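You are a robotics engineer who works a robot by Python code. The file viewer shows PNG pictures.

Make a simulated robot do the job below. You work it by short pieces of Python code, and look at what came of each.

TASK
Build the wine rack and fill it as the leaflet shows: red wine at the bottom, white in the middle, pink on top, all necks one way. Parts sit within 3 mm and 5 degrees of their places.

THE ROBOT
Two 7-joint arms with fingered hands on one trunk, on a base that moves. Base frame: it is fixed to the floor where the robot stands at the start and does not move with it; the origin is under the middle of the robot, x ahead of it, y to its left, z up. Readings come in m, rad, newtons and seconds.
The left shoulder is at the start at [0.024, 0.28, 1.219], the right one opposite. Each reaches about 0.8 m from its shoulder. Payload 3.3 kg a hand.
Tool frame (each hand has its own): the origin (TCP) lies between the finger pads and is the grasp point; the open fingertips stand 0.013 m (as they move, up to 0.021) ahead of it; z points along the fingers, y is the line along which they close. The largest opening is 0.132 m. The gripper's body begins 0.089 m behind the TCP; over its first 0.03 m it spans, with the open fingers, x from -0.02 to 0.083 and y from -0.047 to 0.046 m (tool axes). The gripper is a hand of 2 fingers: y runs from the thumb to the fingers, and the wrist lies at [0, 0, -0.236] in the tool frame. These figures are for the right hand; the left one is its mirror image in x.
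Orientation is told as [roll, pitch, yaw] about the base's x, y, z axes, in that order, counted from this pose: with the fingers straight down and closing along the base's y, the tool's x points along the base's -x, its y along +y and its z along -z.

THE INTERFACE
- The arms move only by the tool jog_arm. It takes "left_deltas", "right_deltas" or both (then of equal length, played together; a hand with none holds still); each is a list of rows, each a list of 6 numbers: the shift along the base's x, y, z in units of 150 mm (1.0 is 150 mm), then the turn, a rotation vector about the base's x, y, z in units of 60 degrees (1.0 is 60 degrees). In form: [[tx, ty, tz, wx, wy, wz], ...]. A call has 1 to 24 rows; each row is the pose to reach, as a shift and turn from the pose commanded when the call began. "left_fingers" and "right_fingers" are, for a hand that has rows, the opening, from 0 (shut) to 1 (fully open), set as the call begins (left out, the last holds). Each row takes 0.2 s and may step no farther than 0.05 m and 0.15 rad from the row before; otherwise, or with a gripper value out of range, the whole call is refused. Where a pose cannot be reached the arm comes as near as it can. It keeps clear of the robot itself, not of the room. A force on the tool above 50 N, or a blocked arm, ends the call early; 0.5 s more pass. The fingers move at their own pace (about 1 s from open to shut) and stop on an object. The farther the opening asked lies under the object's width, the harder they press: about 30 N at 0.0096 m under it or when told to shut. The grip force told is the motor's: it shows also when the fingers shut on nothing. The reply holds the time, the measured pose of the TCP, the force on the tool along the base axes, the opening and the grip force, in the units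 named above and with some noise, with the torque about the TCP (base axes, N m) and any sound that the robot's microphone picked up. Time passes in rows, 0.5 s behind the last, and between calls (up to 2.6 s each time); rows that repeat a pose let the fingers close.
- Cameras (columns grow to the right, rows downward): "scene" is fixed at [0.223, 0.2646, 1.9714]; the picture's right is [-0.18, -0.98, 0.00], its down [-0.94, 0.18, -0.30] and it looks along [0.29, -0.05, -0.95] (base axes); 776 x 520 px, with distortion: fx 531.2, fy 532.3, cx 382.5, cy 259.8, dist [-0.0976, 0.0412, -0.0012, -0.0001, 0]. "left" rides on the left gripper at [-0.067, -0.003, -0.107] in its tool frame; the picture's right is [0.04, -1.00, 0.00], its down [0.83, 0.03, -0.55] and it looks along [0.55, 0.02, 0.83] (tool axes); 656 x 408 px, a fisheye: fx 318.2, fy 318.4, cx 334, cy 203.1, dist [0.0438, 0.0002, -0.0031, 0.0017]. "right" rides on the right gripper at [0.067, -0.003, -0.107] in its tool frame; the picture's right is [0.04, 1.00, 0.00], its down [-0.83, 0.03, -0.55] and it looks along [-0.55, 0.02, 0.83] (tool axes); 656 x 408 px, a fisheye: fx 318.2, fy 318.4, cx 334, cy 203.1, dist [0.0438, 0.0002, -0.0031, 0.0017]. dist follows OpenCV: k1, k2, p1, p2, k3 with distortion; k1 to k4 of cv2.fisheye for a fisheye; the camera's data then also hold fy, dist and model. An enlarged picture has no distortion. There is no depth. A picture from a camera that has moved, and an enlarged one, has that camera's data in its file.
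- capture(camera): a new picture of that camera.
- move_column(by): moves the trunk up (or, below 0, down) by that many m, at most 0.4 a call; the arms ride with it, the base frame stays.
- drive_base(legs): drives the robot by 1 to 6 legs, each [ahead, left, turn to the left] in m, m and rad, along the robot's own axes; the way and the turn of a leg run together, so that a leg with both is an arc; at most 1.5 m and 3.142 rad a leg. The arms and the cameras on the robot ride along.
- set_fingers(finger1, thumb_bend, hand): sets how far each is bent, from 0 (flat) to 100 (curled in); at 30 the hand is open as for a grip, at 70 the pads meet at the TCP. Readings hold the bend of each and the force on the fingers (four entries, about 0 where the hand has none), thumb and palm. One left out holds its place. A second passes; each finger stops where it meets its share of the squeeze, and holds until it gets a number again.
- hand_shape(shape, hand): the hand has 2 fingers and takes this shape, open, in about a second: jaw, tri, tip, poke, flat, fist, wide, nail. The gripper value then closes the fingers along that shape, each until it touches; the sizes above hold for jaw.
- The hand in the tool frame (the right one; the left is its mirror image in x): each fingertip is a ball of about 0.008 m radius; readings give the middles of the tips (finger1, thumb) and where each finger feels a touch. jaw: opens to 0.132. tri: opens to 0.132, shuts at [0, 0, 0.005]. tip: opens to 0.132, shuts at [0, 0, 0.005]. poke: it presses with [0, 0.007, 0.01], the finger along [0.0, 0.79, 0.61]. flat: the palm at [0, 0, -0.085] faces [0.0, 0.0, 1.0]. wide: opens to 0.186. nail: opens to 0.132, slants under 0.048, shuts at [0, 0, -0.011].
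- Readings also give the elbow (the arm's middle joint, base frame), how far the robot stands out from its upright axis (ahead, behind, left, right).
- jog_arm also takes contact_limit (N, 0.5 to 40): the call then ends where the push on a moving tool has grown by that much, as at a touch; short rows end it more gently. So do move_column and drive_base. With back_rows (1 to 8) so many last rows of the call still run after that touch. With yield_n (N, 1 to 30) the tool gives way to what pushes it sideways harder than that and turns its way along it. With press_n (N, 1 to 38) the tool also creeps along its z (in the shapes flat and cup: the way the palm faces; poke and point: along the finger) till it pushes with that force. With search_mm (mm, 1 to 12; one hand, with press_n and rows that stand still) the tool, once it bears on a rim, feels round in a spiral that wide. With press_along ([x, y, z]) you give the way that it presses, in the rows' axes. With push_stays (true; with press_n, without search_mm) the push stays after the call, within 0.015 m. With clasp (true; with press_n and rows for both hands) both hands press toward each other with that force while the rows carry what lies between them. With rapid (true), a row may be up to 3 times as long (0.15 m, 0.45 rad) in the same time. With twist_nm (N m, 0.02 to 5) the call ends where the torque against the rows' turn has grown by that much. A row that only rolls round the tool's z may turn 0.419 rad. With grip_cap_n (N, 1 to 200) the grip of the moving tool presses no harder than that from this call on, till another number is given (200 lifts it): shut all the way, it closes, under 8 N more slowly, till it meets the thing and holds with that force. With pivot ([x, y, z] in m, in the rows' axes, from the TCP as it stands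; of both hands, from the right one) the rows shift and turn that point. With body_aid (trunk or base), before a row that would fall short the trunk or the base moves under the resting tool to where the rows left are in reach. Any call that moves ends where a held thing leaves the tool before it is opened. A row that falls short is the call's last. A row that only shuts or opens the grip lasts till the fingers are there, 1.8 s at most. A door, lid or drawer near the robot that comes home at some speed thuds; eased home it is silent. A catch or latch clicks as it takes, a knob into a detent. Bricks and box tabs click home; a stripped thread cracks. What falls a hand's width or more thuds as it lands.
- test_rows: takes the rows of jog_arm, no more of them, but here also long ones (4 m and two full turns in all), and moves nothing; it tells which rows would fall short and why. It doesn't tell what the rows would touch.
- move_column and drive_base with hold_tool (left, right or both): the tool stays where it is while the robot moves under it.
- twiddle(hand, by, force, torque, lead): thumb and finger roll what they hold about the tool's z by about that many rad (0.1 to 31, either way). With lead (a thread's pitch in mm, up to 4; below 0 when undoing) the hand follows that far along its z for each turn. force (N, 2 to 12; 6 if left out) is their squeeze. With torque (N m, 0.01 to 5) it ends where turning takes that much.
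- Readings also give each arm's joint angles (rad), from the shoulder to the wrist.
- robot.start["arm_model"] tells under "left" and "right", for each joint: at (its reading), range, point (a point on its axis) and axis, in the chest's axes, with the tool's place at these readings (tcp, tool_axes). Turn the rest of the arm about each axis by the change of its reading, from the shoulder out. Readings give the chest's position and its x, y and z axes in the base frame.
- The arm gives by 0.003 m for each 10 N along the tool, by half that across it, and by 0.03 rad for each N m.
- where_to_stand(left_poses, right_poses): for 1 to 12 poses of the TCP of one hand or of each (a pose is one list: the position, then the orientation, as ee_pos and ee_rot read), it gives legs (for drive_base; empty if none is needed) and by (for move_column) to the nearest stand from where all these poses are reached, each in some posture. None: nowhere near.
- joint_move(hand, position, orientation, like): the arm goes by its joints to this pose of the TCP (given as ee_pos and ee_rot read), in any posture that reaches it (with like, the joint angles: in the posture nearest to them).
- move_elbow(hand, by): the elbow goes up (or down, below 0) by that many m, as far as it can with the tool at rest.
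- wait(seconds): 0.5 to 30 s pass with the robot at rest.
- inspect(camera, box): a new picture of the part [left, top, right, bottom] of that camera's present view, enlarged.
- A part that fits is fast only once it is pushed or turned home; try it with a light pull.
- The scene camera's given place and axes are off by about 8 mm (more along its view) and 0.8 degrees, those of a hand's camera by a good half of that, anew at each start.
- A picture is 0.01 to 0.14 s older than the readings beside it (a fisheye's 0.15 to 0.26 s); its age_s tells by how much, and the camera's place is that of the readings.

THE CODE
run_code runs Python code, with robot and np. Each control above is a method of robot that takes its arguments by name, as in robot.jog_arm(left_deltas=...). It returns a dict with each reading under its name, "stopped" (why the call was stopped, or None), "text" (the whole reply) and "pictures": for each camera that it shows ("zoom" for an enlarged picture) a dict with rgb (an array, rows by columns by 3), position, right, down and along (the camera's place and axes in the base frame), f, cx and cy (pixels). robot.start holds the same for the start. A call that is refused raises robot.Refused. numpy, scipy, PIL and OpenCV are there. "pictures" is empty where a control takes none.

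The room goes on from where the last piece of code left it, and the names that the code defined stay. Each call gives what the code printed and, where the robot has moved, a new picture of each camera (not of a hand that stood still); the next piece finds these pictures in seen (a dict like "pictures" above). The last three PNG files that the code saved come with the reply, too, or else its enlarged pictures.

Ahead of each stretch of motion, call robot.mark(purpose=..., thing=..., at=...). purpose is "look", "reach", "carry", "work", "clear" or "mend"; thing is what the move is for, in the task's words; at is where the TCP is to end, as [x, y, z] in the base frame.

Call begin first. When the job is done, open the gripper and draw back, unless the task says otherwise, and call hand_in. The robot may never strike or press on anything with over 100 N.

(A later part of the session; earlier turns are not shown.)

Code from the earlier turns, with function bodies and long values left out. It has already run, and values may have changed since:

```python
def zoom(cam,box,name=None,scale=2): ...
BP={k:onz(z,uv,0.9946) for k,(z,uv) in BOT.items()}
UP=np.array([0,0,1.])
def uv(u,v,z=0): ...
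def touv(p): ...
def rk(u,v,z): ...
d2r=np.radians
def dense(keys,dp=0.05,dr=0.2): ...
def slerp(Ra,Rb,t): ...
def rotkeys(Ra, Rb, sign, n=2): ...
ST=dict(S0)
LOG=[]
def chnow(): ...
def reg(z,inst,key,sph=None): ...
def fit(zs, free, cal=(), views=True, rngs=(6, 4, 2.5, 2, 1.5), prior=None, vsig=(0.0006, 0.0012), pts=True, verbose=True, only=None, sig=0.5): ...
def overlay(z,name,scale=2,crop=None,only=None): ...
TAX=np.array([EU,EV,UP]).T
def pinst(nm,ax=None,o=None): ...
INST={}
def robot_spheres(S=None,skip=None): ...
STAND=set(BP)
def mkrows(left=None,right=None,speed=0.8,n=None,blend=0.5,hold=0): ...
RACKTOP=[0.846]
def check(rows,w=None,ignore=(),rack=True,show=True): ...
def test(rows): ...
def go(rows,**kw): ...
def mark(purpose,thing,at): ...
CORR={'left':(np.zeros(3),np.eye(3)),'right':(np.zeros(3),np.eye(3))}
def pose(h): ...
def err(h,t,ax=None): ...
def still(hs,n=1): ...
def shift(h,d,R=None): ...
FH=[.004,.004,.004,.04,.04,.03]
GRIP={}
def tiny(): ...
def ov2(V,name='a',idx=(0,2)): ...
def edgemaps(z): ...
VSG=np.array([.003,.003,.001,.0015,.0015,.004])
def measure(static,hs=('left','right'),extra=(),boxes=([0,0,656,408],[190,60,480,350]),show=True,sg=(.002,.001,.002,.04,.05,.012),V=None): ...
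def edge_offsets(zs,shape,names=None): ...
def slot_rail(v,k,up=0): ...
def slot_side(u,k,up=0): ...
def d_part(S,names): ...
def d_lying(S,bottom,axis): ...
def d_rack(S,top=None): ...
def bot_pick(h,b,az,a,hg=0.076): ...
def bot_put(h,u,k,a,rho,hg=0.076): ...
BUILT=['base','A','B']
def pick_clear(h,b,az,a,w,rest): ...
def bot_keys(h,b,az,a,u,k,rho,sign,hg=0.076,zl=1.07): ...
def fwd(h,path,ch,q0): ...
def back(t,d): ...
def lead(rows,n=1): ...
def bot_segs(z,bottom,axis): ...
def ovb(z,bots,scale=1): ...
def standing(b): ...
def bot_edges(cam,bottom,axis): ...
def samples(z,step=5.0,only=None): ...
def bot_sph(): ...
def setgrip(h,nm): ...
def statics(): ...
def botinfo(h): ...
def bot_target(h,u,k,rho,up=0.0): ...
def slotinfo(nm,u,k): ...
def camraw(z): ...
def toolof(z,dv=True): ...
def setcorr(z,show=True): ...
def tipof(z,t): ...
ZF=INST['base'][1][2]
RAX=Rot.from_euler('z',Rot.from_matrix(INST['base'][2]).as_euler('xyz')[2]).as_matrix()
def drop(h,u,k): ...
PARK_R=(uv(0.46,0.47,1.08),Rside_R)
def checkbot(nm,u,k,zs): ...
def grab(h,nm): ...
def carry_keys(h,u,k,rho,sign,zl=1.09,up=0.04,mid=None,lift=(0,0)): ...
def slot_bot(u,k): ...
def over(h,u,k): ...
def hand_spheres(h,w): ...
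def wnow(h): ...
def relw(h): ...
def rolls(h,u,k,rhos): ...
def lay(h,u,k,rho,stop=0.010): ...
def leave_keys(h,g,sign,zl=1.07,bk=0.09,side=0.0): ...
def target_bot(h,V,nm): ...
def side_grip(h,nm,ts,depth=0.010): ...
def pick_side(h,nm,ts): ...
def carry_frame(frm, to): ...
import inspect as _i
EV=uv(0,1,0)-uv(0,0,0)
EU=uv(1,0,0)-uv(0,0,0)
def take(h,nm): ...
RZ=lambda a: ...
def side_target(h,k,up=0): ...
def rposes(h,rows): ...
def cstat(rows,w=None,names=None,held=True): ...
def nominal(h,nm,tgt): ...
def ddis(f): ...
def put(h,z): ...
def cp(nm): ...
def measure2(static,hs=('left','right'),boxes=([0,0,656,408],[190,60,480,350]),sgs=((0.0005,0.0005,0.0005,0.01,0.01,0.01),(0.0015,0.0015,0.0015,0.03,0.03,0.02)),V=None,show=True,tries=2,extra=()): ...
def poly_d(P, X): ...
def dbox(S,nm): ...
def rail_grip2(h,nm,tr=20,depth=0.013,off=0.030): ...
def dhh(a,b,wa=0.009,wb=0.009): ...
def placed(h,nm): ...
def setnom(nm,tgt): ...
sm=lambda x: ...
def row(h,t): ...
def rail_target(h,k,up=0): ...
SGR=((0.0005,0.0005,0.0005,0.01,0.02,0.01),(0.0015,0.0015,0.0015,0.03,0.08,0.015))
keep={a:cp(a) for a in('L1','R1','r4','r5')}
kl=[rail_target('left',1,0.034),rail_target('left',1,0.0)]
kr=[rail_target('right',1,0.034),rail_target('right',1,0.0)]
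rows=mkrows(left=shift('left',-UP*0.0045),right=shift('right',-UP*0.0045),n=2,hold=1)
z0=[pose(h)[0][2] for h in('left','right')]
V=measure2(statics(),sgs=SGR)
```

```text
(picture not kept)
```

```python
print([ST[h+'_ft_force'] for h in('left','right')],LOG[-1]['stopped'])
setnom('r4',slot_rail(0.038,1));setnom('r5',slot_rail(-0.038,1))
for n in('r4','r5'):
    if n not in BUILT: BUILT.append(n)
ch=chnow();print(ch[0])
for h,b,rest,azs in(('right','whFar',[],(-75,-60,-45,-30,-15,0)),('left','whL',['whR','pinkL','pinkR','pinkN'],(0,15,30,45,60,75,90)),('left','whR',['whL','pinkL','pinkR','pinkN'],(0,15,30,45,60,75,90)),('left','whR',['pinkL','pinkR','pinkN'],(0,15,30,45,60,75,90))):
    print(h,b,rest,[(az,pick_clear(h,b,az,58,0.078,rest)) for az in azs])
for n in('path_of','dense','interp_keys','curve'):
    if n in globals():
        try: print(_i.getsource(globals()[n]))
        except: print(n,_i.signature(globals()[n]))
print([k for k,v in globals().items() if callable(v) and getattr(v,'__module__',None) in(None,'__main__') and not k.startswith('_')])
```

```text
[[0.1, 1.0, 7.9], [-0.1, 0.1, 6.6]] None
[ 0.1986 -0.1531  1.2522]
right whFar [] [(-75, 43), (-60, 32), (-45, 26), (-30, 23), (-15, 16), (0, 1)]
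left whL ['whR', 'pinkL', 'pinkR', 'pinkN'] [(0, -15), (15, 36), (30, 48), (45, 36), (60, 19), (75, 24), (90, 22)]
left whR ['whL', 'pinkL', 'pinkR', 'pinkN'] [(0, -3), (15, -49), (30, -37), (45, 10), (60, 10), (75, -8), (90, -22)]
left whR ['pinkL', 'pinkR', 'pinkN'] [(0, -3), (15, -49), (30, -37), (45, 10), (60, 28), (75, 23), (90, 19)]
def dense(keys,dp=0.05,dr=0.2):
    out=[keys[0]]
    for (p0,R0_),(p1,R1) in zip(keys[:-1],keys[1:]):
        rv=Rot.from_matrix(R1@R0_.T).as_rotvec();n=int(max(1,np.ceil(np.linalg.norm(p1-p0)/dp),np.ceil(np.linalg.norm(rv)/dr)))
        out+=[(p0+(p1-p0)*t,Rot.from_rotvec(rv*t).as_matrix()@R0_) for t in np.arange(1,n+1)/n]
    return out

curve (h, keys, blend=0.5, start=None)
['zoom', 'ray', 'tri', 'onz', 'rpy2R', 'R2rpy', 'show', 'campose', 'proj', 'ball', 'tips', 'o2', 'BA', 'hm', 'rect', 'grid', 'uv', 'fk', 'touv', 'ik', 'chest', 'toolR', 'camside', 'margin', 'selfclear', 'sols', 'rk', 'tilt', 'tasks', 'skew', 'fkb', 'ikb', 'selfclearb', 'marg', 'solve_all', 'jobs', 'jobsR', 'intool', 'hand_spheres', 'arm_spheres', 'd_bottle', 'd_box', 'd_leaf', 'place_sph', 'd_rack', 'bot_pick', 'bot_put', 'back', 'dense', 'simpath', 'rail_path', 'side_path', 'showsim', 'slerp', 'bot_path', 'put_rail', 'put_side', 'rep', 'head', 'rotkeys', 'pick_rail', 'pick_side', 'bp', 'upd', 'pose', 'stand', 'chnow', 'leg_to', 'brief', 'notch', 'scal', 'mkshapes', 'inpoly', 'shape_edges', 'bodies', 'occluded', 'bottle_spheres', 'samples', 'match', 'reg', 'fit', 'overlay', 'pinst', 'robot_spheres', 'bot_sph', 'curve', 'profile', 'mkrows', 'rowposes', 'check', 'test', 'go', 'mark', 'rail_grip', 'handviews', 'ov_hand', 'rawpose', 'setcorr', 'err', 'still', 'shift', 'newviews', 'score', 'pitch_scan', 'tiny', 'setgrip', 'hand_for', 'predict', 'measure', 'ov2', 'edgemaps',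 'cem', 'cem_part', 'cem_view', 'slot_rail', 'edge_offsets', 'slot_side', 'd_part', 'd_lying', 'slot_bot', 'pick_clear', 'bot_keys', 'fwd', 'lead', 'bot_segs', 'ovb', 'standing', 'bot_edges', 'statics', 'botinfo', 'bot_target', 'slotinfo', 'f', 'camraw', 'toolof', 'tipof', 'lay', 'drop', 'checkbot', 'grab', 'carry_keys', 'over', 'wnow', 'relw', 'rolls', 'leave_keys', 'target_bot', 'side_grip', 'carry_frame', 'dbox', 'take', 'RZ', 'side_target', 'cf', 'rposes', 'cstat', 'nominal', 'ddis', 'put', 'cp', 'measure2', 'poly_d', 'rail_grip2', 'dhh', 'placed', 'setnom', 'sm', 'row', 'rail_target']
at 145 s; pictures: none, as the robot has not moved
```

```python
qL=np.array(ST['left_joint angles']);qR=np.array(ST['right_joint angles'])
for dz in(0,0.05):
  c=(ch[0]+UP*dz,ch[1]);print('dz',dz)
  for h,b,azs,u,rho,sg,q in(('right','whFar',(-60,-45,-30),0.08,-5,-1,qR),('left','whL',(20,30,45,60,75),0,6,1,qL),('left','whR',(50,60,75),-0.08,6,1,qL)):
    for az in azs:
        g=bot_pick(h,BP[b],d2r(az),d2r(58),0.0755)
        K=bot_keys(h,b,az,58,u,1,rho,sg,0.0755,1.09)
        path=dense([pose(h),(pose(h)[0]+UP*0.1,pose(h)[1]),(back(g,0.12)[0]*[1,1,0]+UP*1.07,g[1]),back(g,0.09)]+K)
        print(h,b,az,fwd(h,path,c,q), fwd(h,dense(K),c,np.array([1.3,0.5,-1.8,1.6,-0.5,0,0.5])))
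```

```text
dz 0
right whFar -60 (0.41, 33, 34, [1.8, 0.1, -2.1, 1.3, -0.8, 0.5, -0.3], [2.0, 0.1, -2.2, 1.8, -0.9, -0.3, -1.4]) (0.42, 19, 20, [1.2, 0.9, -1.9, 1.3, -0.0, 0.4, -0.4], [2.0, 0.1, -2.1, 1.8, -0.9, -0.3, -1.5])
right whFar -45 (0.37, 9, 36, [1.8, 0.1, -2.1, 1.3, -0.8, 0.5, -0.3], [1.9, 0.1, -2.1, 1.8, -0.9, -0.3, -1.5]) (0.43, 19, 22, [1.1, 0.9, -1.9, 1.6, 0.1, 0.0, -0.3], [1.9, 0.1, -2.1, 1.8, -1.0, -0.4, -1.5])
right whFar -30 (0.08, 10, 37, [1.8, 0.1, -2.1, 1.3, -0.8, 0.5, -0.3], [1.9, 0.1, -2.1, 1.8, -1.0, -0.4, -1.5]) (0.37, 5, 22, [1.1, 0.9, -1.9, 1.8, 0.2, -0.4, -0.3], [1.9, 0.1, -2.1, 1.8, -1.0, -0.4, -1.5])
left whL 20 (0.17, 37, 38, [1.7, -0.1, -2.2, 0.7, -0.7, 0.8, -0.4], [1.9, -0.2, -2.1, 1.6, -1.1, -0.2, -1.3]) (0.18, 21, 22, [1.1, 1.1, -1.8, 1.6, 0.2, -0.2, -0.2], [1.9, -0.2, -2.0, 1.5, -1.1, -0.2, -1.3])
left whL 30 (0.17, 37, 38, [1.7, -0.1, -2.2, 0.7, -0.7, 0.8, -0.4], [1.9, -0.2, -2.1, 1.6, -1.1, -0.2, -1.3]) (0.18, 21, 22, [1.1, 1.1, -1.8, 1.5, 0.1, 0.0, -0.2], [1.9, -0.2, -2.1, 1.5, -1.1, -0.2, -1.3])
left whL 45 (0.16, 37, 38, [1.7, -0.1, -2.2, 0.7, -0.7, 0.8, -0.4], [1.9, -0.2, -2.1, 1.6, -1.0, -0.2, -1.2]) (0.17, 21, 22, [1.1, 1.0, -1.8, 1.2, 0.1, 0.5, -0.3], [1.9, -0.2, -2.1, 1.6, -1.0, -0.2, -1.3])
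left whL 60 (0.16, 36, 37, [1.7, -0.1, -2.2, 0.7, -0.7, 0.8, -0.4], [1.9, -0.2, -2.1, 1.6, -1.0, -0.2, -1.2]) (0.15, 19, 20, [1.2, 0.9, -1.9, 0.8, -0.0, 0.9, -0.5], [2.0, -0.3, -2.1, 1.6, -1.0, -0.2, -1.2])
left whL 75 (-1.0, 13, 37, [1.7, -0.1, -2.2, 0.7, -0.7, 0.8, -0.4], [2.0, -0.3, -2.2, 1.6, -0.9, -0.2, -1.2]) (-1.0, 0, 20, [1.1, 0.7, -2.0, 0.4, 0.0, 1.3, -0.5], [2.0, -0.3, -2.2, 1.6, -0.9, -0.2, -1.2])
left whR 50 (0.23, 0, 36, [1.7, -0.1, -2.2, 0.7, -0.7, 0.8, -0.4], [1.9, 0.0, -2.1, 1.8, -1.0, -0.4, -1.3]) (0.37, 19, 22, [1.1, 1.0, -1.9, 1.6, 0.1, 0.1, -0.4], [1.9, 0.0, -2.1, 1.8, -1.0, -0.3, -1.3])
left whR 60 (0.23, 0, 34, [1.7, -0.1, -2.2, 0.7, -0.7, 0.8, -0.4], [2.0, 0.0, -2.1, 1.8, -1.0, -0.3, -1.3]) (0.41, 17, 20, [1.2, 0.9, -1.9, 1.5, -0.0, 0.4, -0.5], [2.0, 0.0, -2.1, 1.8, -1.0, -0.3, -1.3])
left whR 75 (0.23, 0, 35, [1.7, -0.1, -2.2, 0.7, -0.7, 0.8, -0.4], [2.0, 0.0, -2.1, 1.8, -1.0, -0.3, -1.3]) (0.39, 19, 20, [1.2, 0.8, -1.9, 1.1, -0.1, 0.8, -0.6], [2.0, -0.0, -2.2, 1.9, -1.0, -0.3, -1.2])
dz 0.05
right whFar -60 (0.39, 33, 34, [1.6, 0.1, -2.1, 1.2, -0.7, 0.5, -0.4], [1.8, 0.1, -2.2, 1.8, -0.9, -0.4, -1.5]) (0.39, 19, 20, [1.1, 0.8, -1.9, 1.1, 0.1, 0.5, -0.4], [1.8, 0.1, -2.2, 1.8, -0.9, -0.4, -1.5])
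right whFar -45 (0.42, 35, 36, [1.6, 0.1, -2.1, 1.2, -0.7, 0.5, -0.4], [1.8, 0.1, -2.1, 1.8, -0.9, -0.5, -1.5]) (0.44, 21, 22, [1.0, 0.8, -1.9, 1.4, 0.2, 0.1, -0.3], [1.8, 0.1, -2.1, 1.8, -0.9, -0.5, -1.5])
right whFar -30 (0.14, 10, 37, [1.6, 0.1, -2.1, 1.2, -0.7, 0.5, -0.4], [1.8, 0.1, -2.1, 1.8, -0.9, -0.5, -1.5]) (0.41, 5, 22, [1.0, 0.8, -1.9, 1.6, 0.3, -0.3, -0.3], [1.8, 0.1, -2.1, 1.8, -1.0, -0.5, -1.6])
left whL 20 (0.11, 0, 38, [1.6, -0.1, -2.3, 0.6, -0.6, 0.9, -0.4], [1.7, -0.2, -2.1, 1.5, -1.1, -0.4, -1.3]) (0.18, 21, 22, [1.0, 1.0, -1.9, 1.4, 0.3, -0.2, -0.2], [1.7, -0.2, -2.1, 1.5, -1.1, -0.4, -1.3])
left whL 30 (0.11, 0, 38, [1.6, -0.1, -2.3, 0.6, -0.6, 0.9, -0.4], [1.8, -0.2, -2.1, 1.5, -1.0, -0.3, -1.3]) (0.17, 21, 22, [1.0, 1.0, -1.8, 1.3, 0.3, 0.1, -0.2], [1.7, -0.2, -2.1, 1.5, -1.1, -0.4, -1.3])
left whL 45 (0.11, 0, 38, [1.6, -0.1, -2.3, 0.6, -0.6, 0.9, -0.4], [1.8, -0.2, -2.1, 1.5, -1.0, -0.3, -1.3]) (0.16, 21, 22, [1.0, 0.9, -1.8, 1.0, 0.2, 0.5, -0.3], [1.8, -0.2, -2.1, 1.5, -1.0, -0.3, -1.3])
left whL 60 (-0.09, 17, 37, [1.6, -0.1, -2.3, 0.6, -0.6, 0.9, -0.4], [1.8, -0.2, -2.1, 1.5, -1.0, -0.3, -1.3]) (-0.08, 0, 20, [1.0, 0.6, -1.8, 0.4, 0.0, 1.1, -0.5], [1.8, -0.3, -2.2, 1.5, -1.0, -0.3, -1.3])
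left whL 75 (-1.0, 12, 37, [1.6, -0.1, -2.3, 0.6, -0.6, 0.9, -0.4], [1.8, -0.3, -2.2, 1.5, -1.0, -0.3, -1.3]) (-1.0, 0, 20, [1.0, 0.5, -1.9, 0.1, 0.0, 1.5, -0.6], [1.8, -0.3, -2.2, 1.5, -1.0, -0.3, -1.3])
left whR 50 (0.11, 0, 36, [1.6, -0.1, -2.3, 0.6, -0.6, 0.9, -0.4], [1.8, 0.0, -2.1, 1.8, -1.0, -0.5, -1.3]) (0.39, 19, 22, [1.0, 0.9, -1.9, 1.4, 0.2, 0.2, -0.4], [1.8, 0.0, -2.1, 1.8, -1.0, -0.5, -1.3])
left whR 60 (0.11, 0, 34, [1.6, -0.1, -2.3, 0.6, -0.6, 0.9, -0.4], [1.8, 0.0, -2.1, 1.8, -1.0, -0.5, -1.3]) (0.41, 19, 20, [1.1, 0.8, -1.9, 1.3, 0.1, 0.4, -0.5], [1.8, 0.0, -2.2, 1.8, -1.0, -0.5, -1.3])
left whR 75 (0.11, 0, 35, [1.6, -0.1, -2.3, 0.6, -0.6, 0.9, -0.4], [1.8, 0.0, -2.2, 1.8, -1.0, -0.5, -1.3]) (0.36, 19, 20, [1.1, 0.7, -1.9, 0.9, -0.0, 0.9, -0.6], [1.8, -0.0, -2.2, 1.8, -0.9, -0.4, -1.3])
at 145 s; pictures: none, as the robot has not moved
```

```python
placed('left','r4');placed('right','r5')
gL=bot_pick('left',BP['whL'],d2r(38),d2r(58),0.0755);gR=bot_pick('right',BP['whFar'],d2r(-55),d2r(57),0.0755)
pL=pose('left');pR=pose('right');preL=back(gL,0.085);preR=back(gR,0.085)
kl=[(pL[0]+UP*0.05-EU*0.005,pL[1]),(uv(0.06,0.63,1.07),slerp(pL[1],gL[1],0.3)),(uv(-0.20,0.575,1.06),slerp(pL[1],gL[1],0.9)),preL]
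kr=[(pR[0]+UP*0.05+EU*0.005,pR[1]),(uv(0.33,0.56,1.06),slerp(pR[1],gR[1],0.3)),(uv(0.50,0.57,1.03),slerp(pR[1],gR[1],0.9)),preR]
rows=lead(mkrows(left=kl,right=kr,speed=0.85))
W={'left':0.078,'right':0.078}
check(rows,w=W);cstat(rows,w=W,names=['r4','r5','L1','R1','r2','r3']);test(rows)
print(touv(preL[0]),touv(preR[0]))
```

```text
left 17 rows {'bottle': (0.051, 16), 'leaf': (0.142, 0), 'rack': (0.014, 0), 'other': (0.047, 0), 'marg': (0.252, 0)} qend [ 1.39  1.34 -2.11  1.62  0.12  0.3  -0.29]
right 17 rows {'bottle': (0.046, 9), 'leaf': (0.196, 16), 'rack': (0.012, 0), 'other': (0.047, 0), 'marg': (0.457, 0)} qend [ 1.41  1.15 -2.06  1.66 -0.03  0.32 -0.38]
left hand [ 14  16  26  46  70  80  87  96 114 138 164 189 165 124  95  76  68] 
   held []
right hand [ 12  13  17  36  59  70  76  79  86 101 108 111 108  99  93  89  88] 
   held []
test: every row is in reach
left fingertips at the last pose, as now bent (base frame): [[0.531, 0.345, 0.916], [0.537, 0.362, 0.916]]
right fingertips at the last pose, as now bent (base frame): [[0.711, -0.289, 0.917], [0.728, -0.295, 0.917]]
[-0.1917  0.6092  0.9213] [0.4857 0.6076 0.9226]
at 145 s; pictures: scene
```

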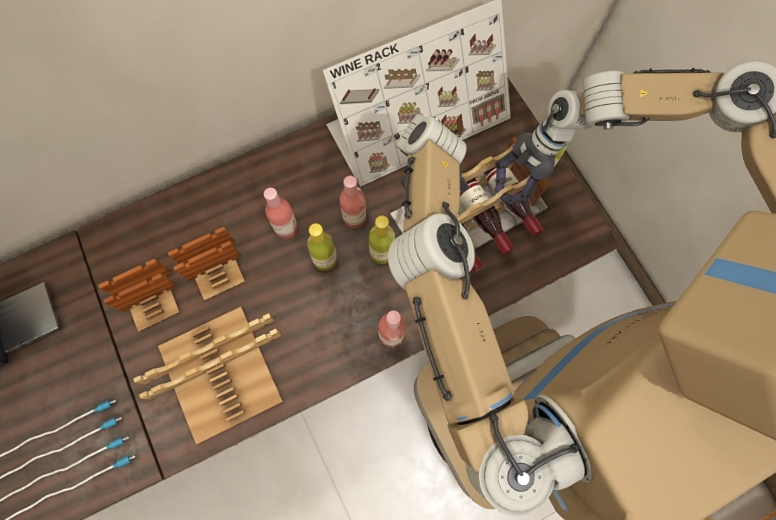

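```python
mark('clear','rails',preL[0])
r=go(rows,left_fingers=0.59,right_fingers=0.59)
V=measure2(statics())
err('left',preL);err('right',preR)
bL=target_bot('left',V[:2],'whL');bR=target_bot('right',V[2:],'whFar')
ov2(V,'a')
zK=reg(zoom('scene',[385,135,565,285]),statics(),'s',robot_spheres());overlay(zK,'k',1)
```

```text
t 151.3 stopped None stand (np.float64(0.2033), np.float64(0.1422), np.float64(-0.03)) chest z 1.2524 []
  left uvz [-0.1919  0.6091  0.9185] F [-0.4, -0.7, -0.3] T [-0.02, 0.01, -0.01] w 0.0768 grip 0.1 q [ 1.39  1.35 -2.11  1.63  0.1   0.29 -0.29]
  right uvz [0.4866 0.6096 0.9198] F [-0.1, -0.1, 0.6] T [0.0, 0.05, 0.01] w 0.0764 grip 0.2 q [ 1.44  1.15 -2.1   1.67 -0.02  0.31 -0.37]
  >> ["left joints allow a turn about the tool's z of: [2.793, -3.316]", "right joints allow a turn about the tool's z of: [3.491, -2.793]"]
[('l', 509, 517, 0.47), ('l', 406, 431, 0.63), ('r', 191, 197, 0.47), ('r', 385, 412, 0.58)]
corr left [-0.2 -1.9 -1.6] [0.13 0.1  0.09]
corr right [ 0.1 -1.8 -0.7] [ 0.19 -0.19 -0.1 ]
scores [0.7, 0.72]
err left [-0.  -1.8 -3.7] [-0.39  0.12 -0.1 ]
err right [-0.1 -0.4 -2.9] [-0.23 -0.58 -0.11]
whL moved [ 0.1 -0.1]
whFar moved [0.2 0.3]
at 151 s; pictures: scene, right, left, a.png, k.png
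```

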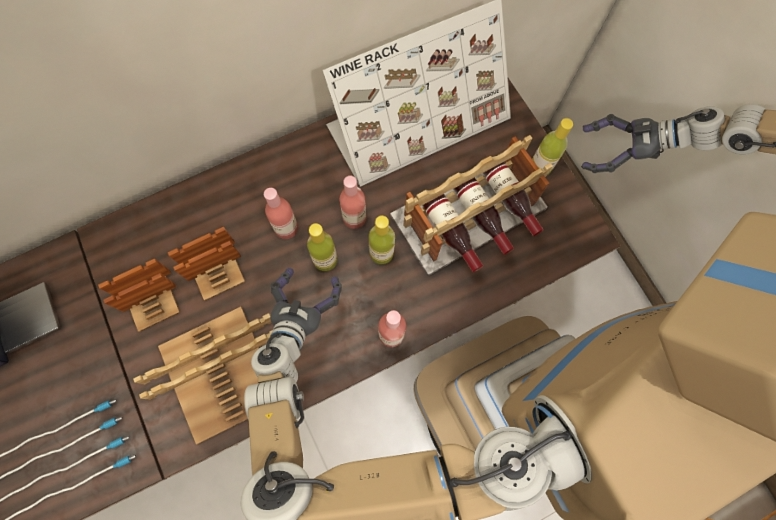

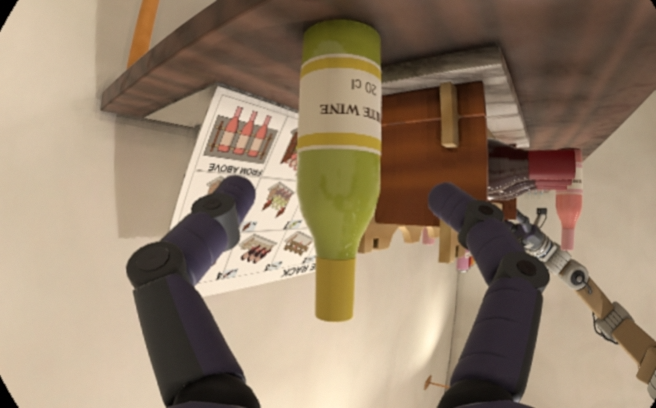

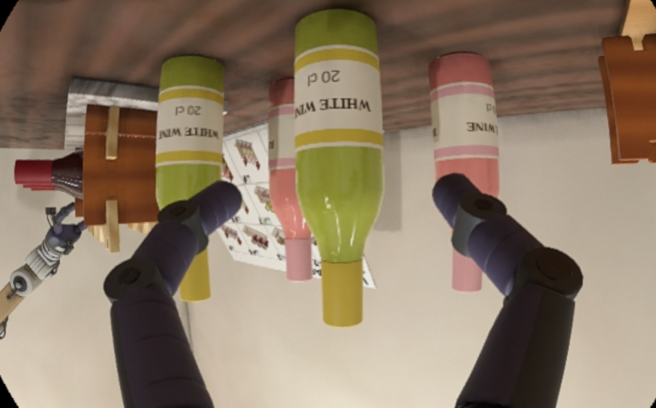

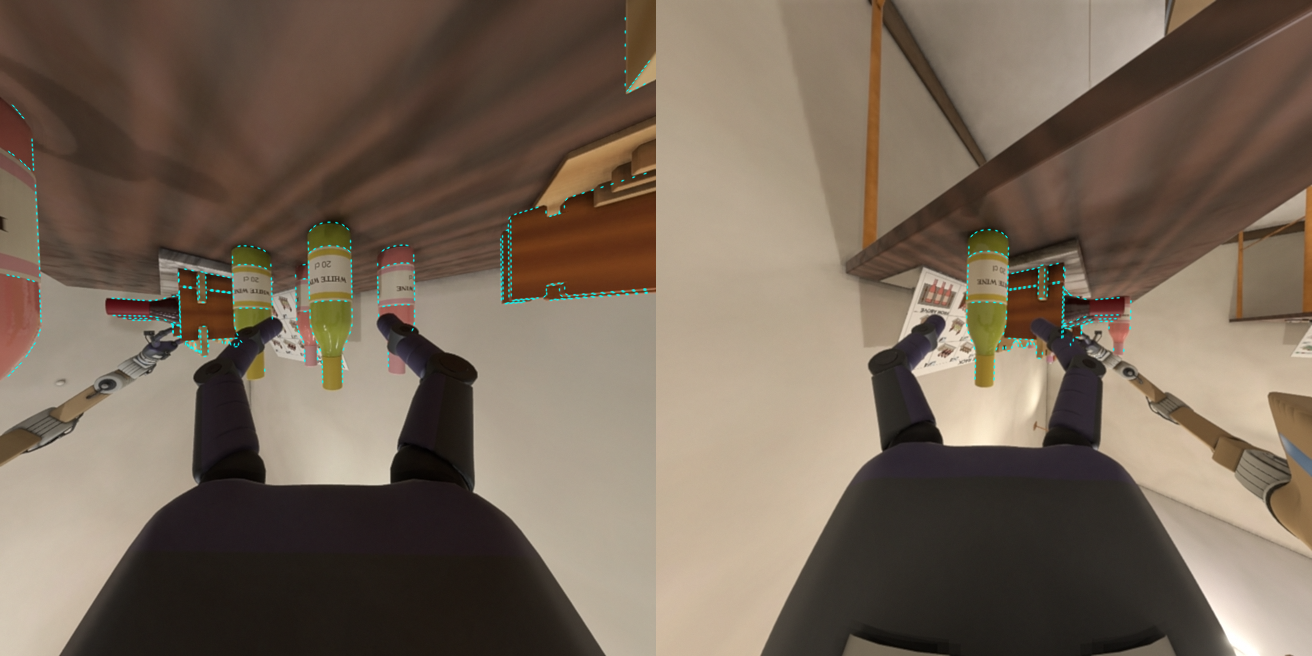

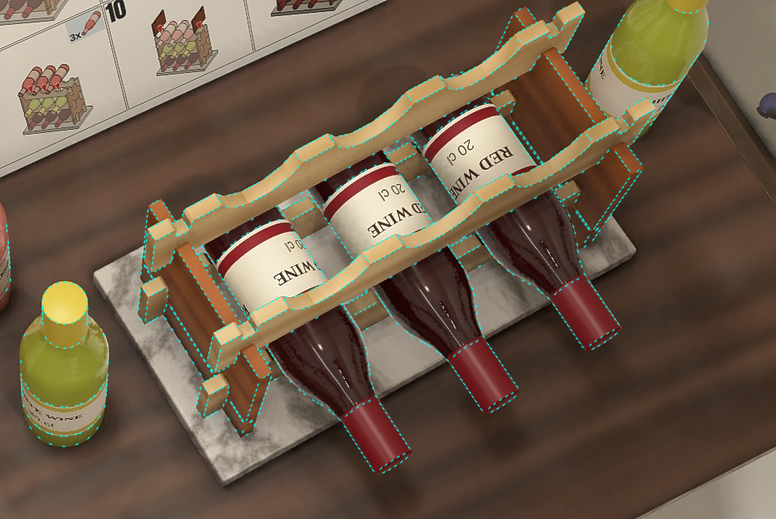

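```python
gL=bot_pick('left',bL,d2r(38),d2r(58),0.0755);gR=bot_pick('right',bR,d2r(-55),d2r(57),0.0755)
rows=mkrows(left=[back(gL,0.04),gL],right=[back(gR,0.04),gR],speed=0.6)
check(rows,ignore=['whL','whFar']);check(rows)
mark('reach','white wine',gR[0])
r=go(rows);err('left',gL);err('right',gR)
print(ST['left_finger forces'],ST['right_finger forces'])
if r['stopped'] is None:
    r=go(still(('left','right'),1),left_fingers=0,right_fingers=0)
    for h,nm in(('left','whL'),('right','whFar')): STAND.discard(nm);setgrip(h,nm)
    SGB=((0.0007,0.0007,0.0007,0.01,0.01,1e-4),(0.002,0.002,0.002,0.03,0.03,1e-4))
    V=measure2(statics(),sgs=SGB,show=False);botinfo('left');botinfo('right');print(ST['left_fingertips'],ST['right_fingertips'])
    ov2(V,'a')
```

```text
left 4 rows {'bottle': (0.047, 3), 'leaf': (0.199, 3), 'rack': (0.149, 3), 'other': (0.491, 3), 'marg': (0.466, 0)} qend [ 1.23  1.05 -2.05  1.36  0.22  0.26 -0.19]
right 4 rows {'bottle': (0.386, 3), 'leaf': (0.123, 3), 'rack': (0.031, 3), 'other': (0.491, 3), 'marg': (0.48, 0)} qend [ 1.28  0.87 -2.03  1.44  0.07  0.26 -0.31]
left 4 rows {'bottle': (0.012, 3), 'leaf': (0.199, 3), 'rack': (0.149, 3), 'other': (0.491, 3), 'marg': (0.466, 0)} qend [ 1.23  1.05 -2.05  1.36  0.22  0.26 -0.19]
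right 4 rows {'bottle': (0.012, 3), 'leaf': (0.123, 3), 'rack': (0.031, 3), 'other': (0.491, 3), 'marg': (0.48, 0)} qend [ 1.28  0.87 -2.03  1.44  0.07  0.26 -0.31]
t 152.7 stopped None stand (np.float64(0.2033), np.float64(0.1422), np.float64(-0.03)) chest z 1.2549 []
  left uvz [-0.1472  0.667   0.8762] F [-0.2, -0.3, -0.2] T [0.02, -0.04, 0.01] w 0.0768 grip 0.1 q [ 1.23  1.06 -2.05  1.38  0.22  0.25 -0.2 ]
  right uvz [0.4263 0.6479 0.8766] F [-0.3, 0.2, -0.5] T [-0.01, 0.0, 0.01] w 0.0765 grip 0.0 q [ 1.28  0.88 -2.06  1.44  0.1   0.26 -0.3 ]
  >> ["left joints allow a turn about the tool's z of: [2.967, -3.491]", "right joints allow a turn about the tool's z of: [4.363, -2.967]"]
err left [0. 1. 0.] [-0.02 -0.05 -0.07]
err right [-0.7 -0.9  0.4] [-0.1   0.32 -0.4 ]
[0.0, 0.0, 0.1, 0.1, 0.0, 0.0] [0.0, 0.1, 0.1, 0.0, 0.0, 0.1]
t 155.2 stopped None stand (np.float64(0.2033), np.float64(0.1422), np.float64(-0.03)) chest z 1.2549 []
  left uvz [-0.1473  0.6667  0.8761] F [1.0, 0.4, 1.0] T [0.04, -0.04, -0.02] w 0.0486 grip 29.7 q [ 1.23  1.06 -2.05  1.38  0.22  0.24 -0.2 ]
  right uvz [0.428  0.6484 0.8763] F [1.4, 0.9, 0.9] T [0.0, -0.05, 0.04] w 0.0488 grip 30.1 q [ 1.28  0.88 -2.06  1.45  0.1   0.26 -0.3 ]
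  >> ["left joints allow a turn about the tool's z of: [2.967, -3.491]", "right joints allow a turn about the tool's z of: [4.363, -2.967]"]
whL [-347.2   64.8  -46.6] rot deg [ 0.2  -0.01 70.26]
whFar [222.2  14.7 -46.4] rot deg [-0.85 -0.24 70.85]
whL grip height 75.2 axis offset [-0.6  0.7 -0.9] angle to tool 58.2 side 0.3
whFar grip height 74.4 axis offset [ 0.4  1.  -0.5] angle to tool 58.1 side 0.9
[[0.0009, 0.032, 0.005], [0.0001, -0.0324, 0.004]] [[-0.0003, 0.0326, 0.0056], [0.0002, -0.0305, 0.0041]]
at 155 s; pictures: scene, right, left, a.png
```

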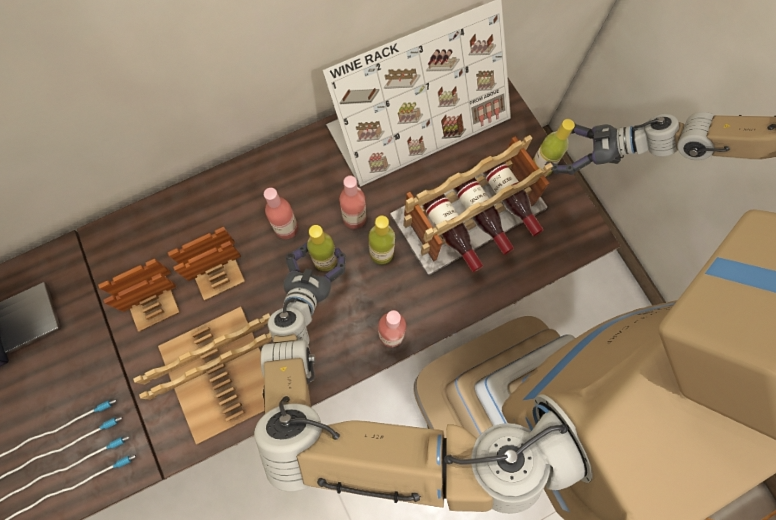

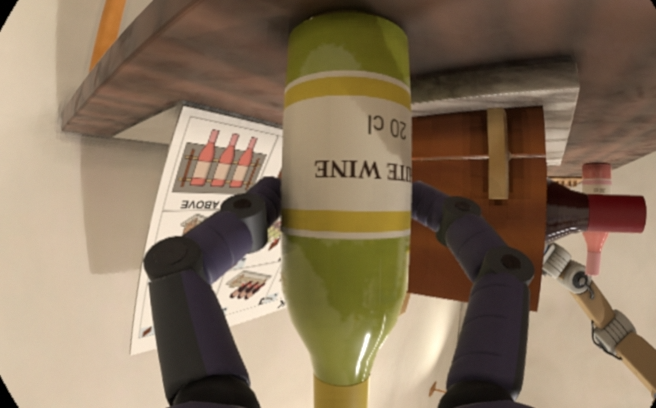

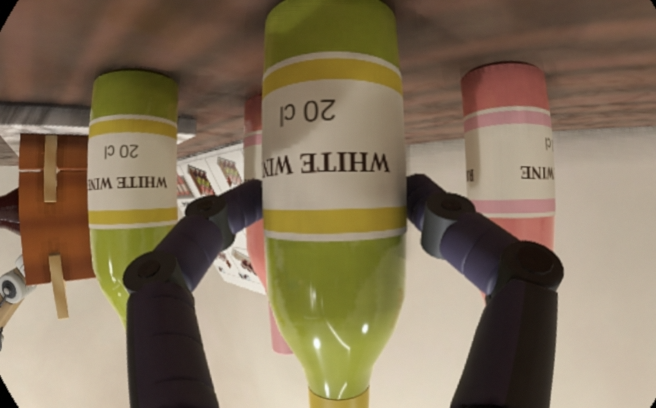

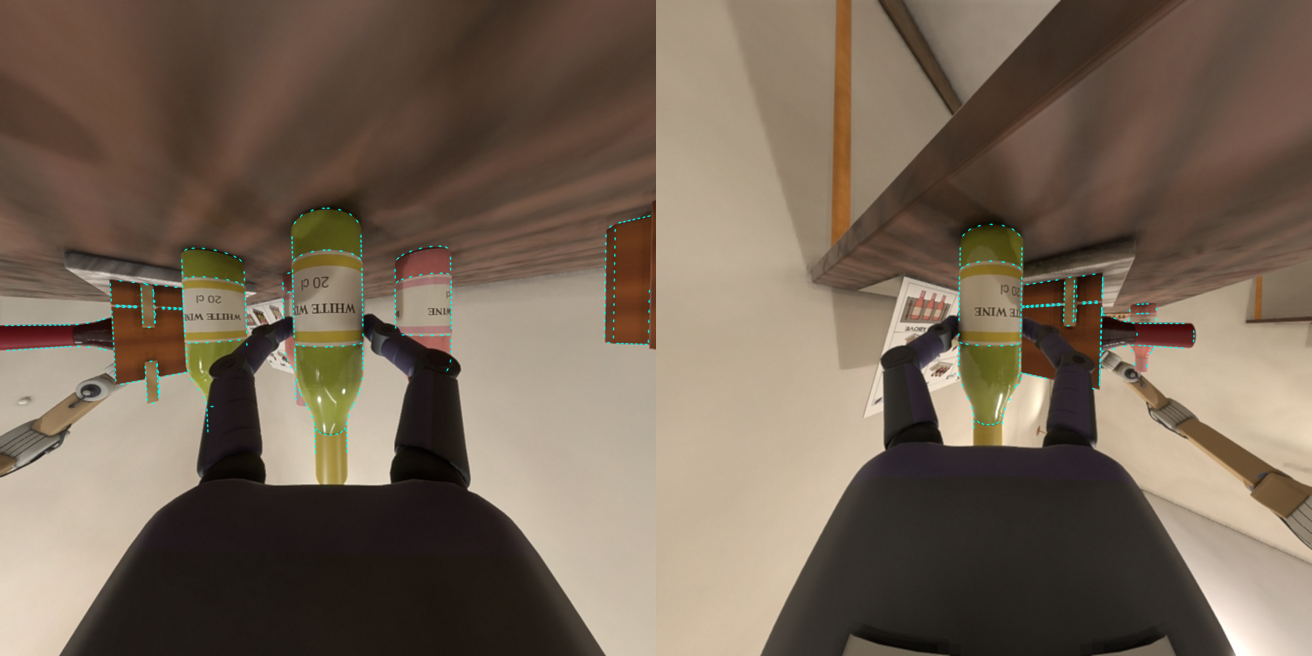

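```python
rolls('right',0.08,1,(-10,-5,0,5))
kr=carry_keys('right',0.08,1,-4,-1,zl=1.09,up=0.04,lift=(0.01,0))
pL=pose('left');wL=(np.r_[pL[0][:2],1.095]-EV*0.02,pL[1])
kl=[(pL[0]+UP*0.08,pL[1]),wL]
rows=mkrows(left=kl,right=kr,speed=0.8)
check(rows);test(rows)
```

```text
rho -10 (parts,bottles) held/open [(5.7, 54.3), (5.1, 56.0)] relw 0.064
rho -5 (parts,bottles) held/open [(7.7, 57.0), (7.4, 59.3)] relw 0.064
rho 0 (parts,bottles) held/open [(9.4, 58.7), (9.3, 61.5)] relw 0.064
rho 5 (parts,bottles) held/open [(7.9, 56.0), (7.7, 58.3)] relw 0.064
left 24 rows {'bottle': (0.056, 0), 'leaf': (0.172, 0), 'rack': (0.16, 4), 'heldrack': (0.155, 0), 'other': (0.346, 22), 'marg': (0.521, 0)} qend [ 1.78  1.39 -1.8   1.84 -0.52  0.21 -0.1 ]
right 24 rows {'bottle': (0.251, 23), 'leaf': (0.122, 0), 'rack': (0.039, 23), 'heldrack': (0.028, 23), 'other': (0.346, 22), 'marg': (0.378, 23)} qend [ 2.12  0.02 -2.19  1.86 -0.9  -0.2  -1.36]
test: every row is in reach
left fingertips at the last pose, as now bent (base frame): [[0.573, 0.291, 1.093], [0.596, 0.351, 1.093]]
right fingertips at the last pose, as now bent (base frame): [[0.677, -0.132, 1.005], [0.656, -0.072, 1.011]]
at 155 s; pictures: scene
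```

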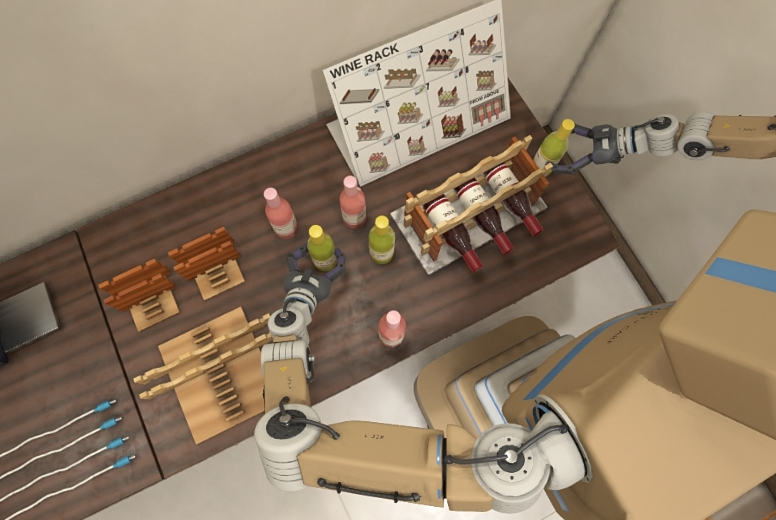

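```python
mark('carry','white wine',bot_target('right',0.08,1,-4)[0])
r=go(rows)
def over2(h,u,k,hs=None):
    V=measure2(statics(),hs=hs or (h,),sgs=((0.0007,0.0007,0.0007,0.015,0.015,1e-4),(0.003,0.003,0.003,0.06,0.06,1e-4)),show=False);botinfo(h);slotinfo(GRIP[h][0],u,k);print(ST[h+'_fingertips'],'corr',(TAX.T@CORR[h][0]*1000).round(1));return V
V=over2('right',0.08,1)
ov2(V,'a',idx=(0,1))
rolls('right',0.08,1,(-8,-4,0,4))
```

```text
t 161.0 stopped None stand (np.float64(0.2033), np.float64(0.1422), np.float64(-0.03)) chest z 1.2518 []
  left uvz [-0.146   0.6481  1.0938] F [0.4, 0.1, -4.0] T [0.0, 0.01, -0.01] w 0.0484 grip 29.9 q [ 1.92  1.39 -1.94  1.87 -0.51  0.19 -0.06]
  right uvz [0.2852 0.6082 1.0103] F [-0.2, -0.4, -4.5] T [-0.01, -0.01, -0.03] w 0.0488 grip 29.8 q [ 2.16  0.01 -2.22  1.9  -0.86 -0.19 -1.33]
  >> ["left joints allow a turn about the tool's z of: [2.967, -2.967]", "right joints allow a turn about the tool's z of: [4.538, -1.745]"]
whL [-346.9   45.3  171. ] rot deg [ 0.12 -0.04 70.28]
whFar [ 79.5  55.9 163. ] rot deg [ -89.59   15.67 -179.97]
whFar grip height 74.5 axis offset [ 0.6  1.3 -1. ] angle to tool 57.7 side 1.0
whFar mid offset u,v,z [-0.6 -1.6 40.4] yaw -0.1 neck-up 0.4
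[[-0.0003, 0.0326, 0.0056], [0.0002, -0.0305, 0.0041]] corr [-0.6 -0.8 -0.1]
rho -8 (parts,bottles) held/open [(6.1, 54.8), (5.5, 56.7)] relw 0.064
rho -4 (parts,bottles) held/open [(7.6, 57.0), (7.3, 59.3)] relw 0.064
rho 0 (parts,bottles) held/open [(8.9, 58.3), (8.8, 61.0)] relw 0.064
rho 4 (parts,bottles) held/open [(7.9, 56.2), (7.7, 58.4)] relw 0.064
at 161 s; pictures: scene, right, left, a.png
```

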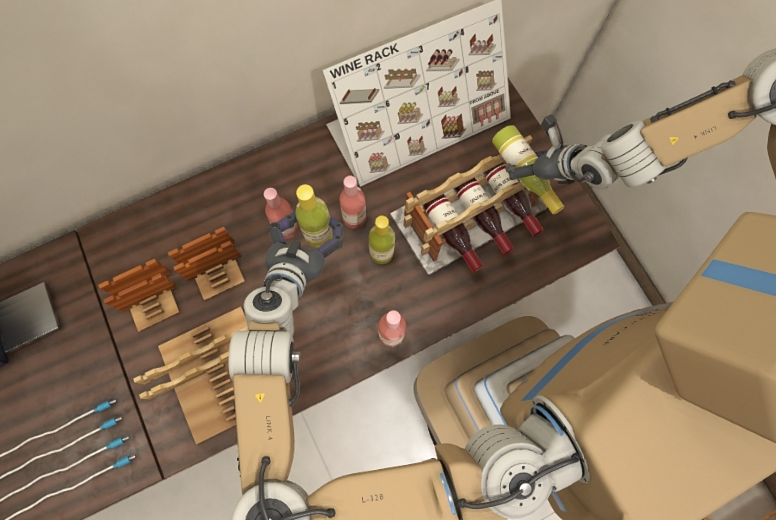

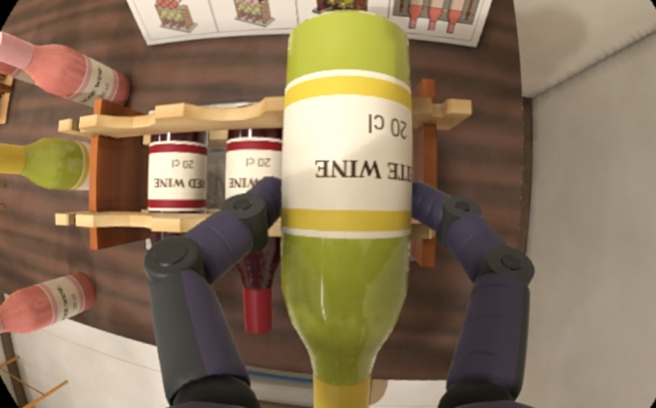

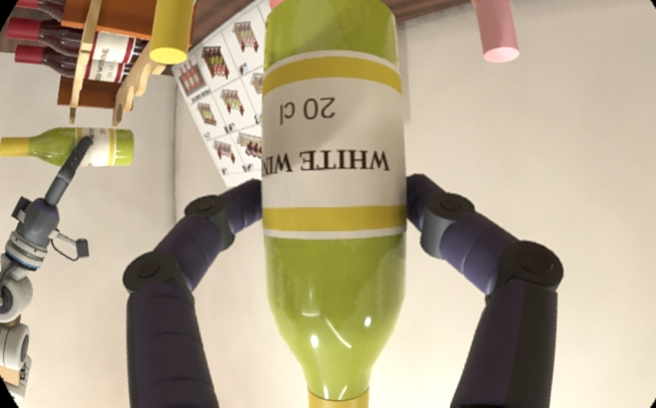

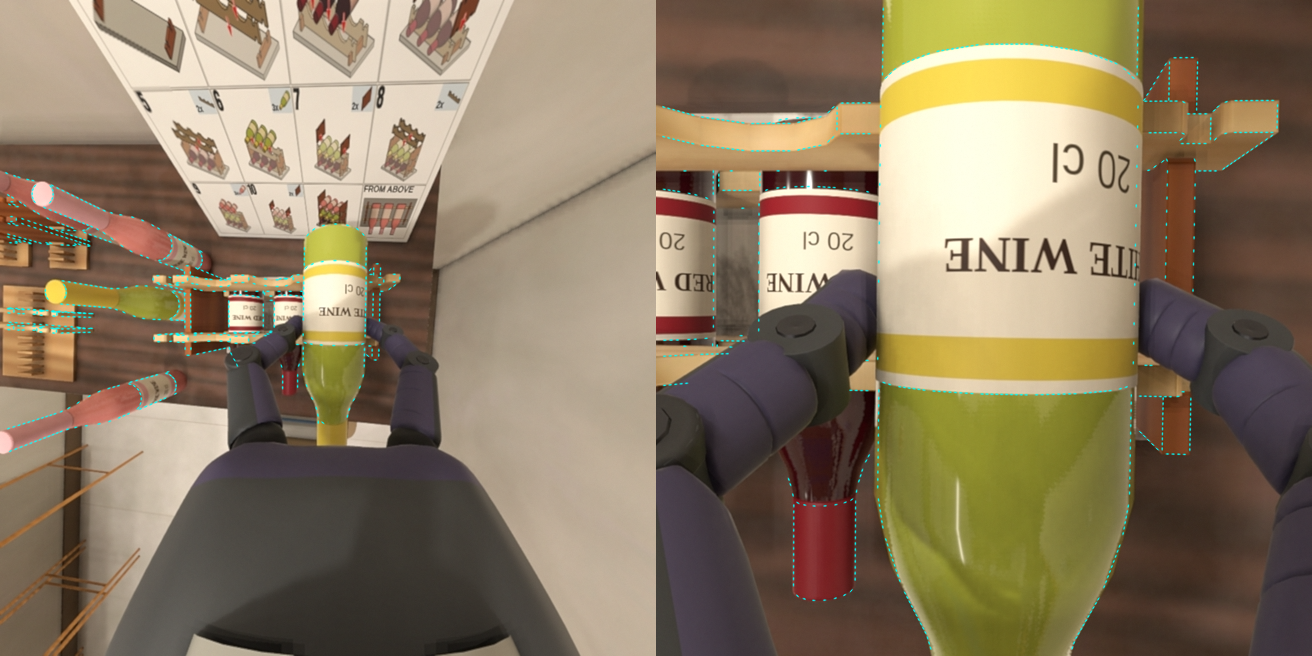

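```python
def lay2(h,u,k,rho):
    nm=GRIP[h][0]
    t1=bot_target(h,u,k,rho,0.018);t0=bot_target(h,u,k,rho,-0.0025);rows=mkrows(**{h:[t1,t0]},speed=0.4,n=5)
    r=go(rows,contact_limit=4.5)
    V=measure2(statics(),hs=(h,),sgs=((0.0007,0.0007,0.0007,0.015,0.015,1e-4),(0.002,0.002,0.002,0.03,0.03,1e-4)),show=False);botinfo(h);slotinfo(nm,u,k);return V
mark('carry','white wine',bot_target('right',0.08,1,-3)[0])
V=lay2('right',0.08,1,-3)
ov2(V,'a',idx=(0,1))
```

```text
t 163.2 stopped None stand (np.float64(0.2033), np.float64(0.1422), np.float64(-0.03)) chest z 1.2526 []
  right uvz [0.2841 0.6098 0.9706] F [0.1, -0.8, -1.4] T [0.0, 0.02, 0.0] w 0.0488 grip 30.5 q [ 2.02 -0.01 -2.23  1.85 -0.89 -0.31 -1.37]
  >> ["right joints allow a turn about the tool's z of: [4.538, -1.745]"]
whL [-347.2   45.   170.9] rot deg [ 0.18 -0.06 70.38]
whFar [ 80.1  58.2 123.4] rot deg [-91.06  17.58 179.89]
whFar grip height 74.5 axis offset [ 0.6  1.  -0.9] angle to tool 58.5 side 0.8
whFar mid offset u,v,z [ 0.3  0.7 -0.7] yaw 0.2 neck-up -1.0
at 163 s; pictures: scene, right, a.png
```

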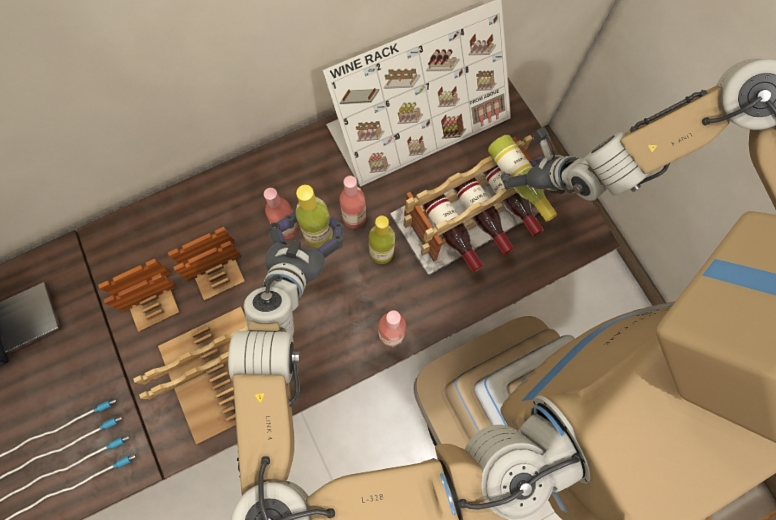

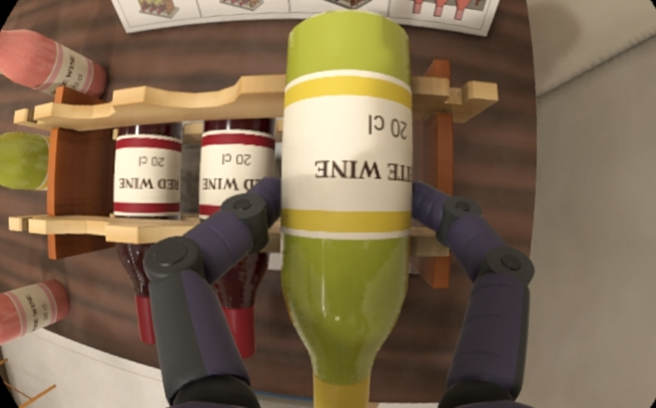

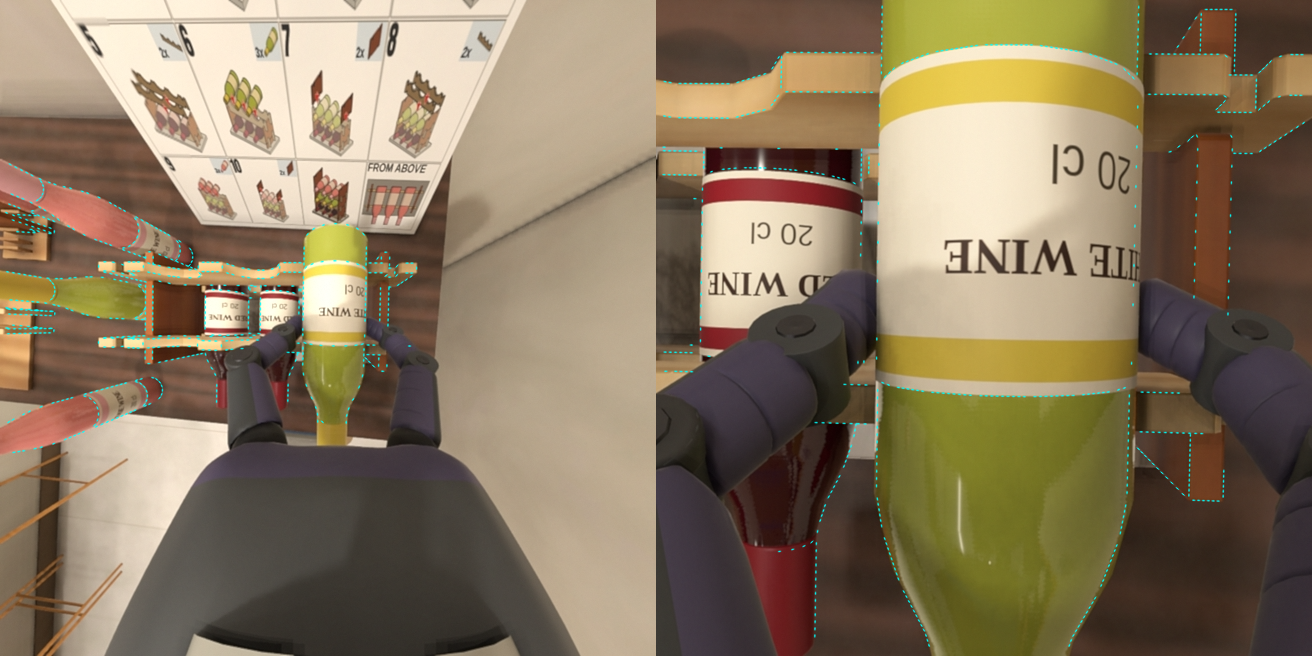

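```python
wr=relw('right');drop('right',0.08,1)
print(PARK_R[0],touv(PARK_R[0]))
pR=pose('right');pL=pose('left')
kr=[(pR[0]-pR[1][:,2]*0.02+UP*0.05,pR[1],(0.3,0.5)),(uv(0.37,0.54,1.07),slerp(pR[1],PARK_R[1],0.4)),PARK_R]
rolls('left',0,1,(0,3,6,9))
t=bot_target('left',0,1,5,0.04);f=rotkeys(pL[1],t[1],1)
kl=[(uv(-0.06,0.60,1.125),f(0.35)),(uv(0.10,0.585,1.10),f(0.8)),(t[0]+UP*0.045,f(1.0),(0.4,0.6)),t]
rows=lead(mkrows(left=kl,right=kr,speed=0.85))
check(rows,w={'right':wr});test(rows)
```

```text
[ 0.5802 -0.3096  1.08  ] [0.46 0.47 1.08]
rho 0 (parts,bottles) held/open [(8.3, 9.6), (8.4, 3.5)] relw 0.062
rho 3 (parts,bottles) held/open [(7.8, 10.8), (7.6, 4.2)] relw 0.062
rho 6 (parts,bottles) held/open [(6.8, 11.7), (6.4, 4.7)] relw 0.062
rho 9 (parts,bottles) held/open [(5.6, 12.4), (5.0, 5.2)] relw 0.062
left 25 rows {'bottle': (0.054, 11), 'leaf': (0.193, 24), 'rack': (0.028, 24), 'heldrack': (0.028, 24), 'other': (0.193, 22), 'marg': (0.146, 24)} qend [ 2.06 -0.26 -2.07  1.56 -1.05 -0.09 -1.23]
right 25 rows {'bottle': (0.238, 0), 'leaf': (0.232, 0), 'rack': (0.004, 0), 'other': (0.193, 22), 'marg': (0.341, 0)} qend [ 2.25  1.11 -2.03  2.09 -1.07  0.59 -0.44]
Traceback (most recent call last):
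  File "code123", line 9, in <module>
    check(rows,w={'right':wr});test(rows)
                               ~~~~^^^^^^
Refused: the rows must be a list of 1 to 24 entries
at 163 s; pictures: none, as the robot has not moved
```

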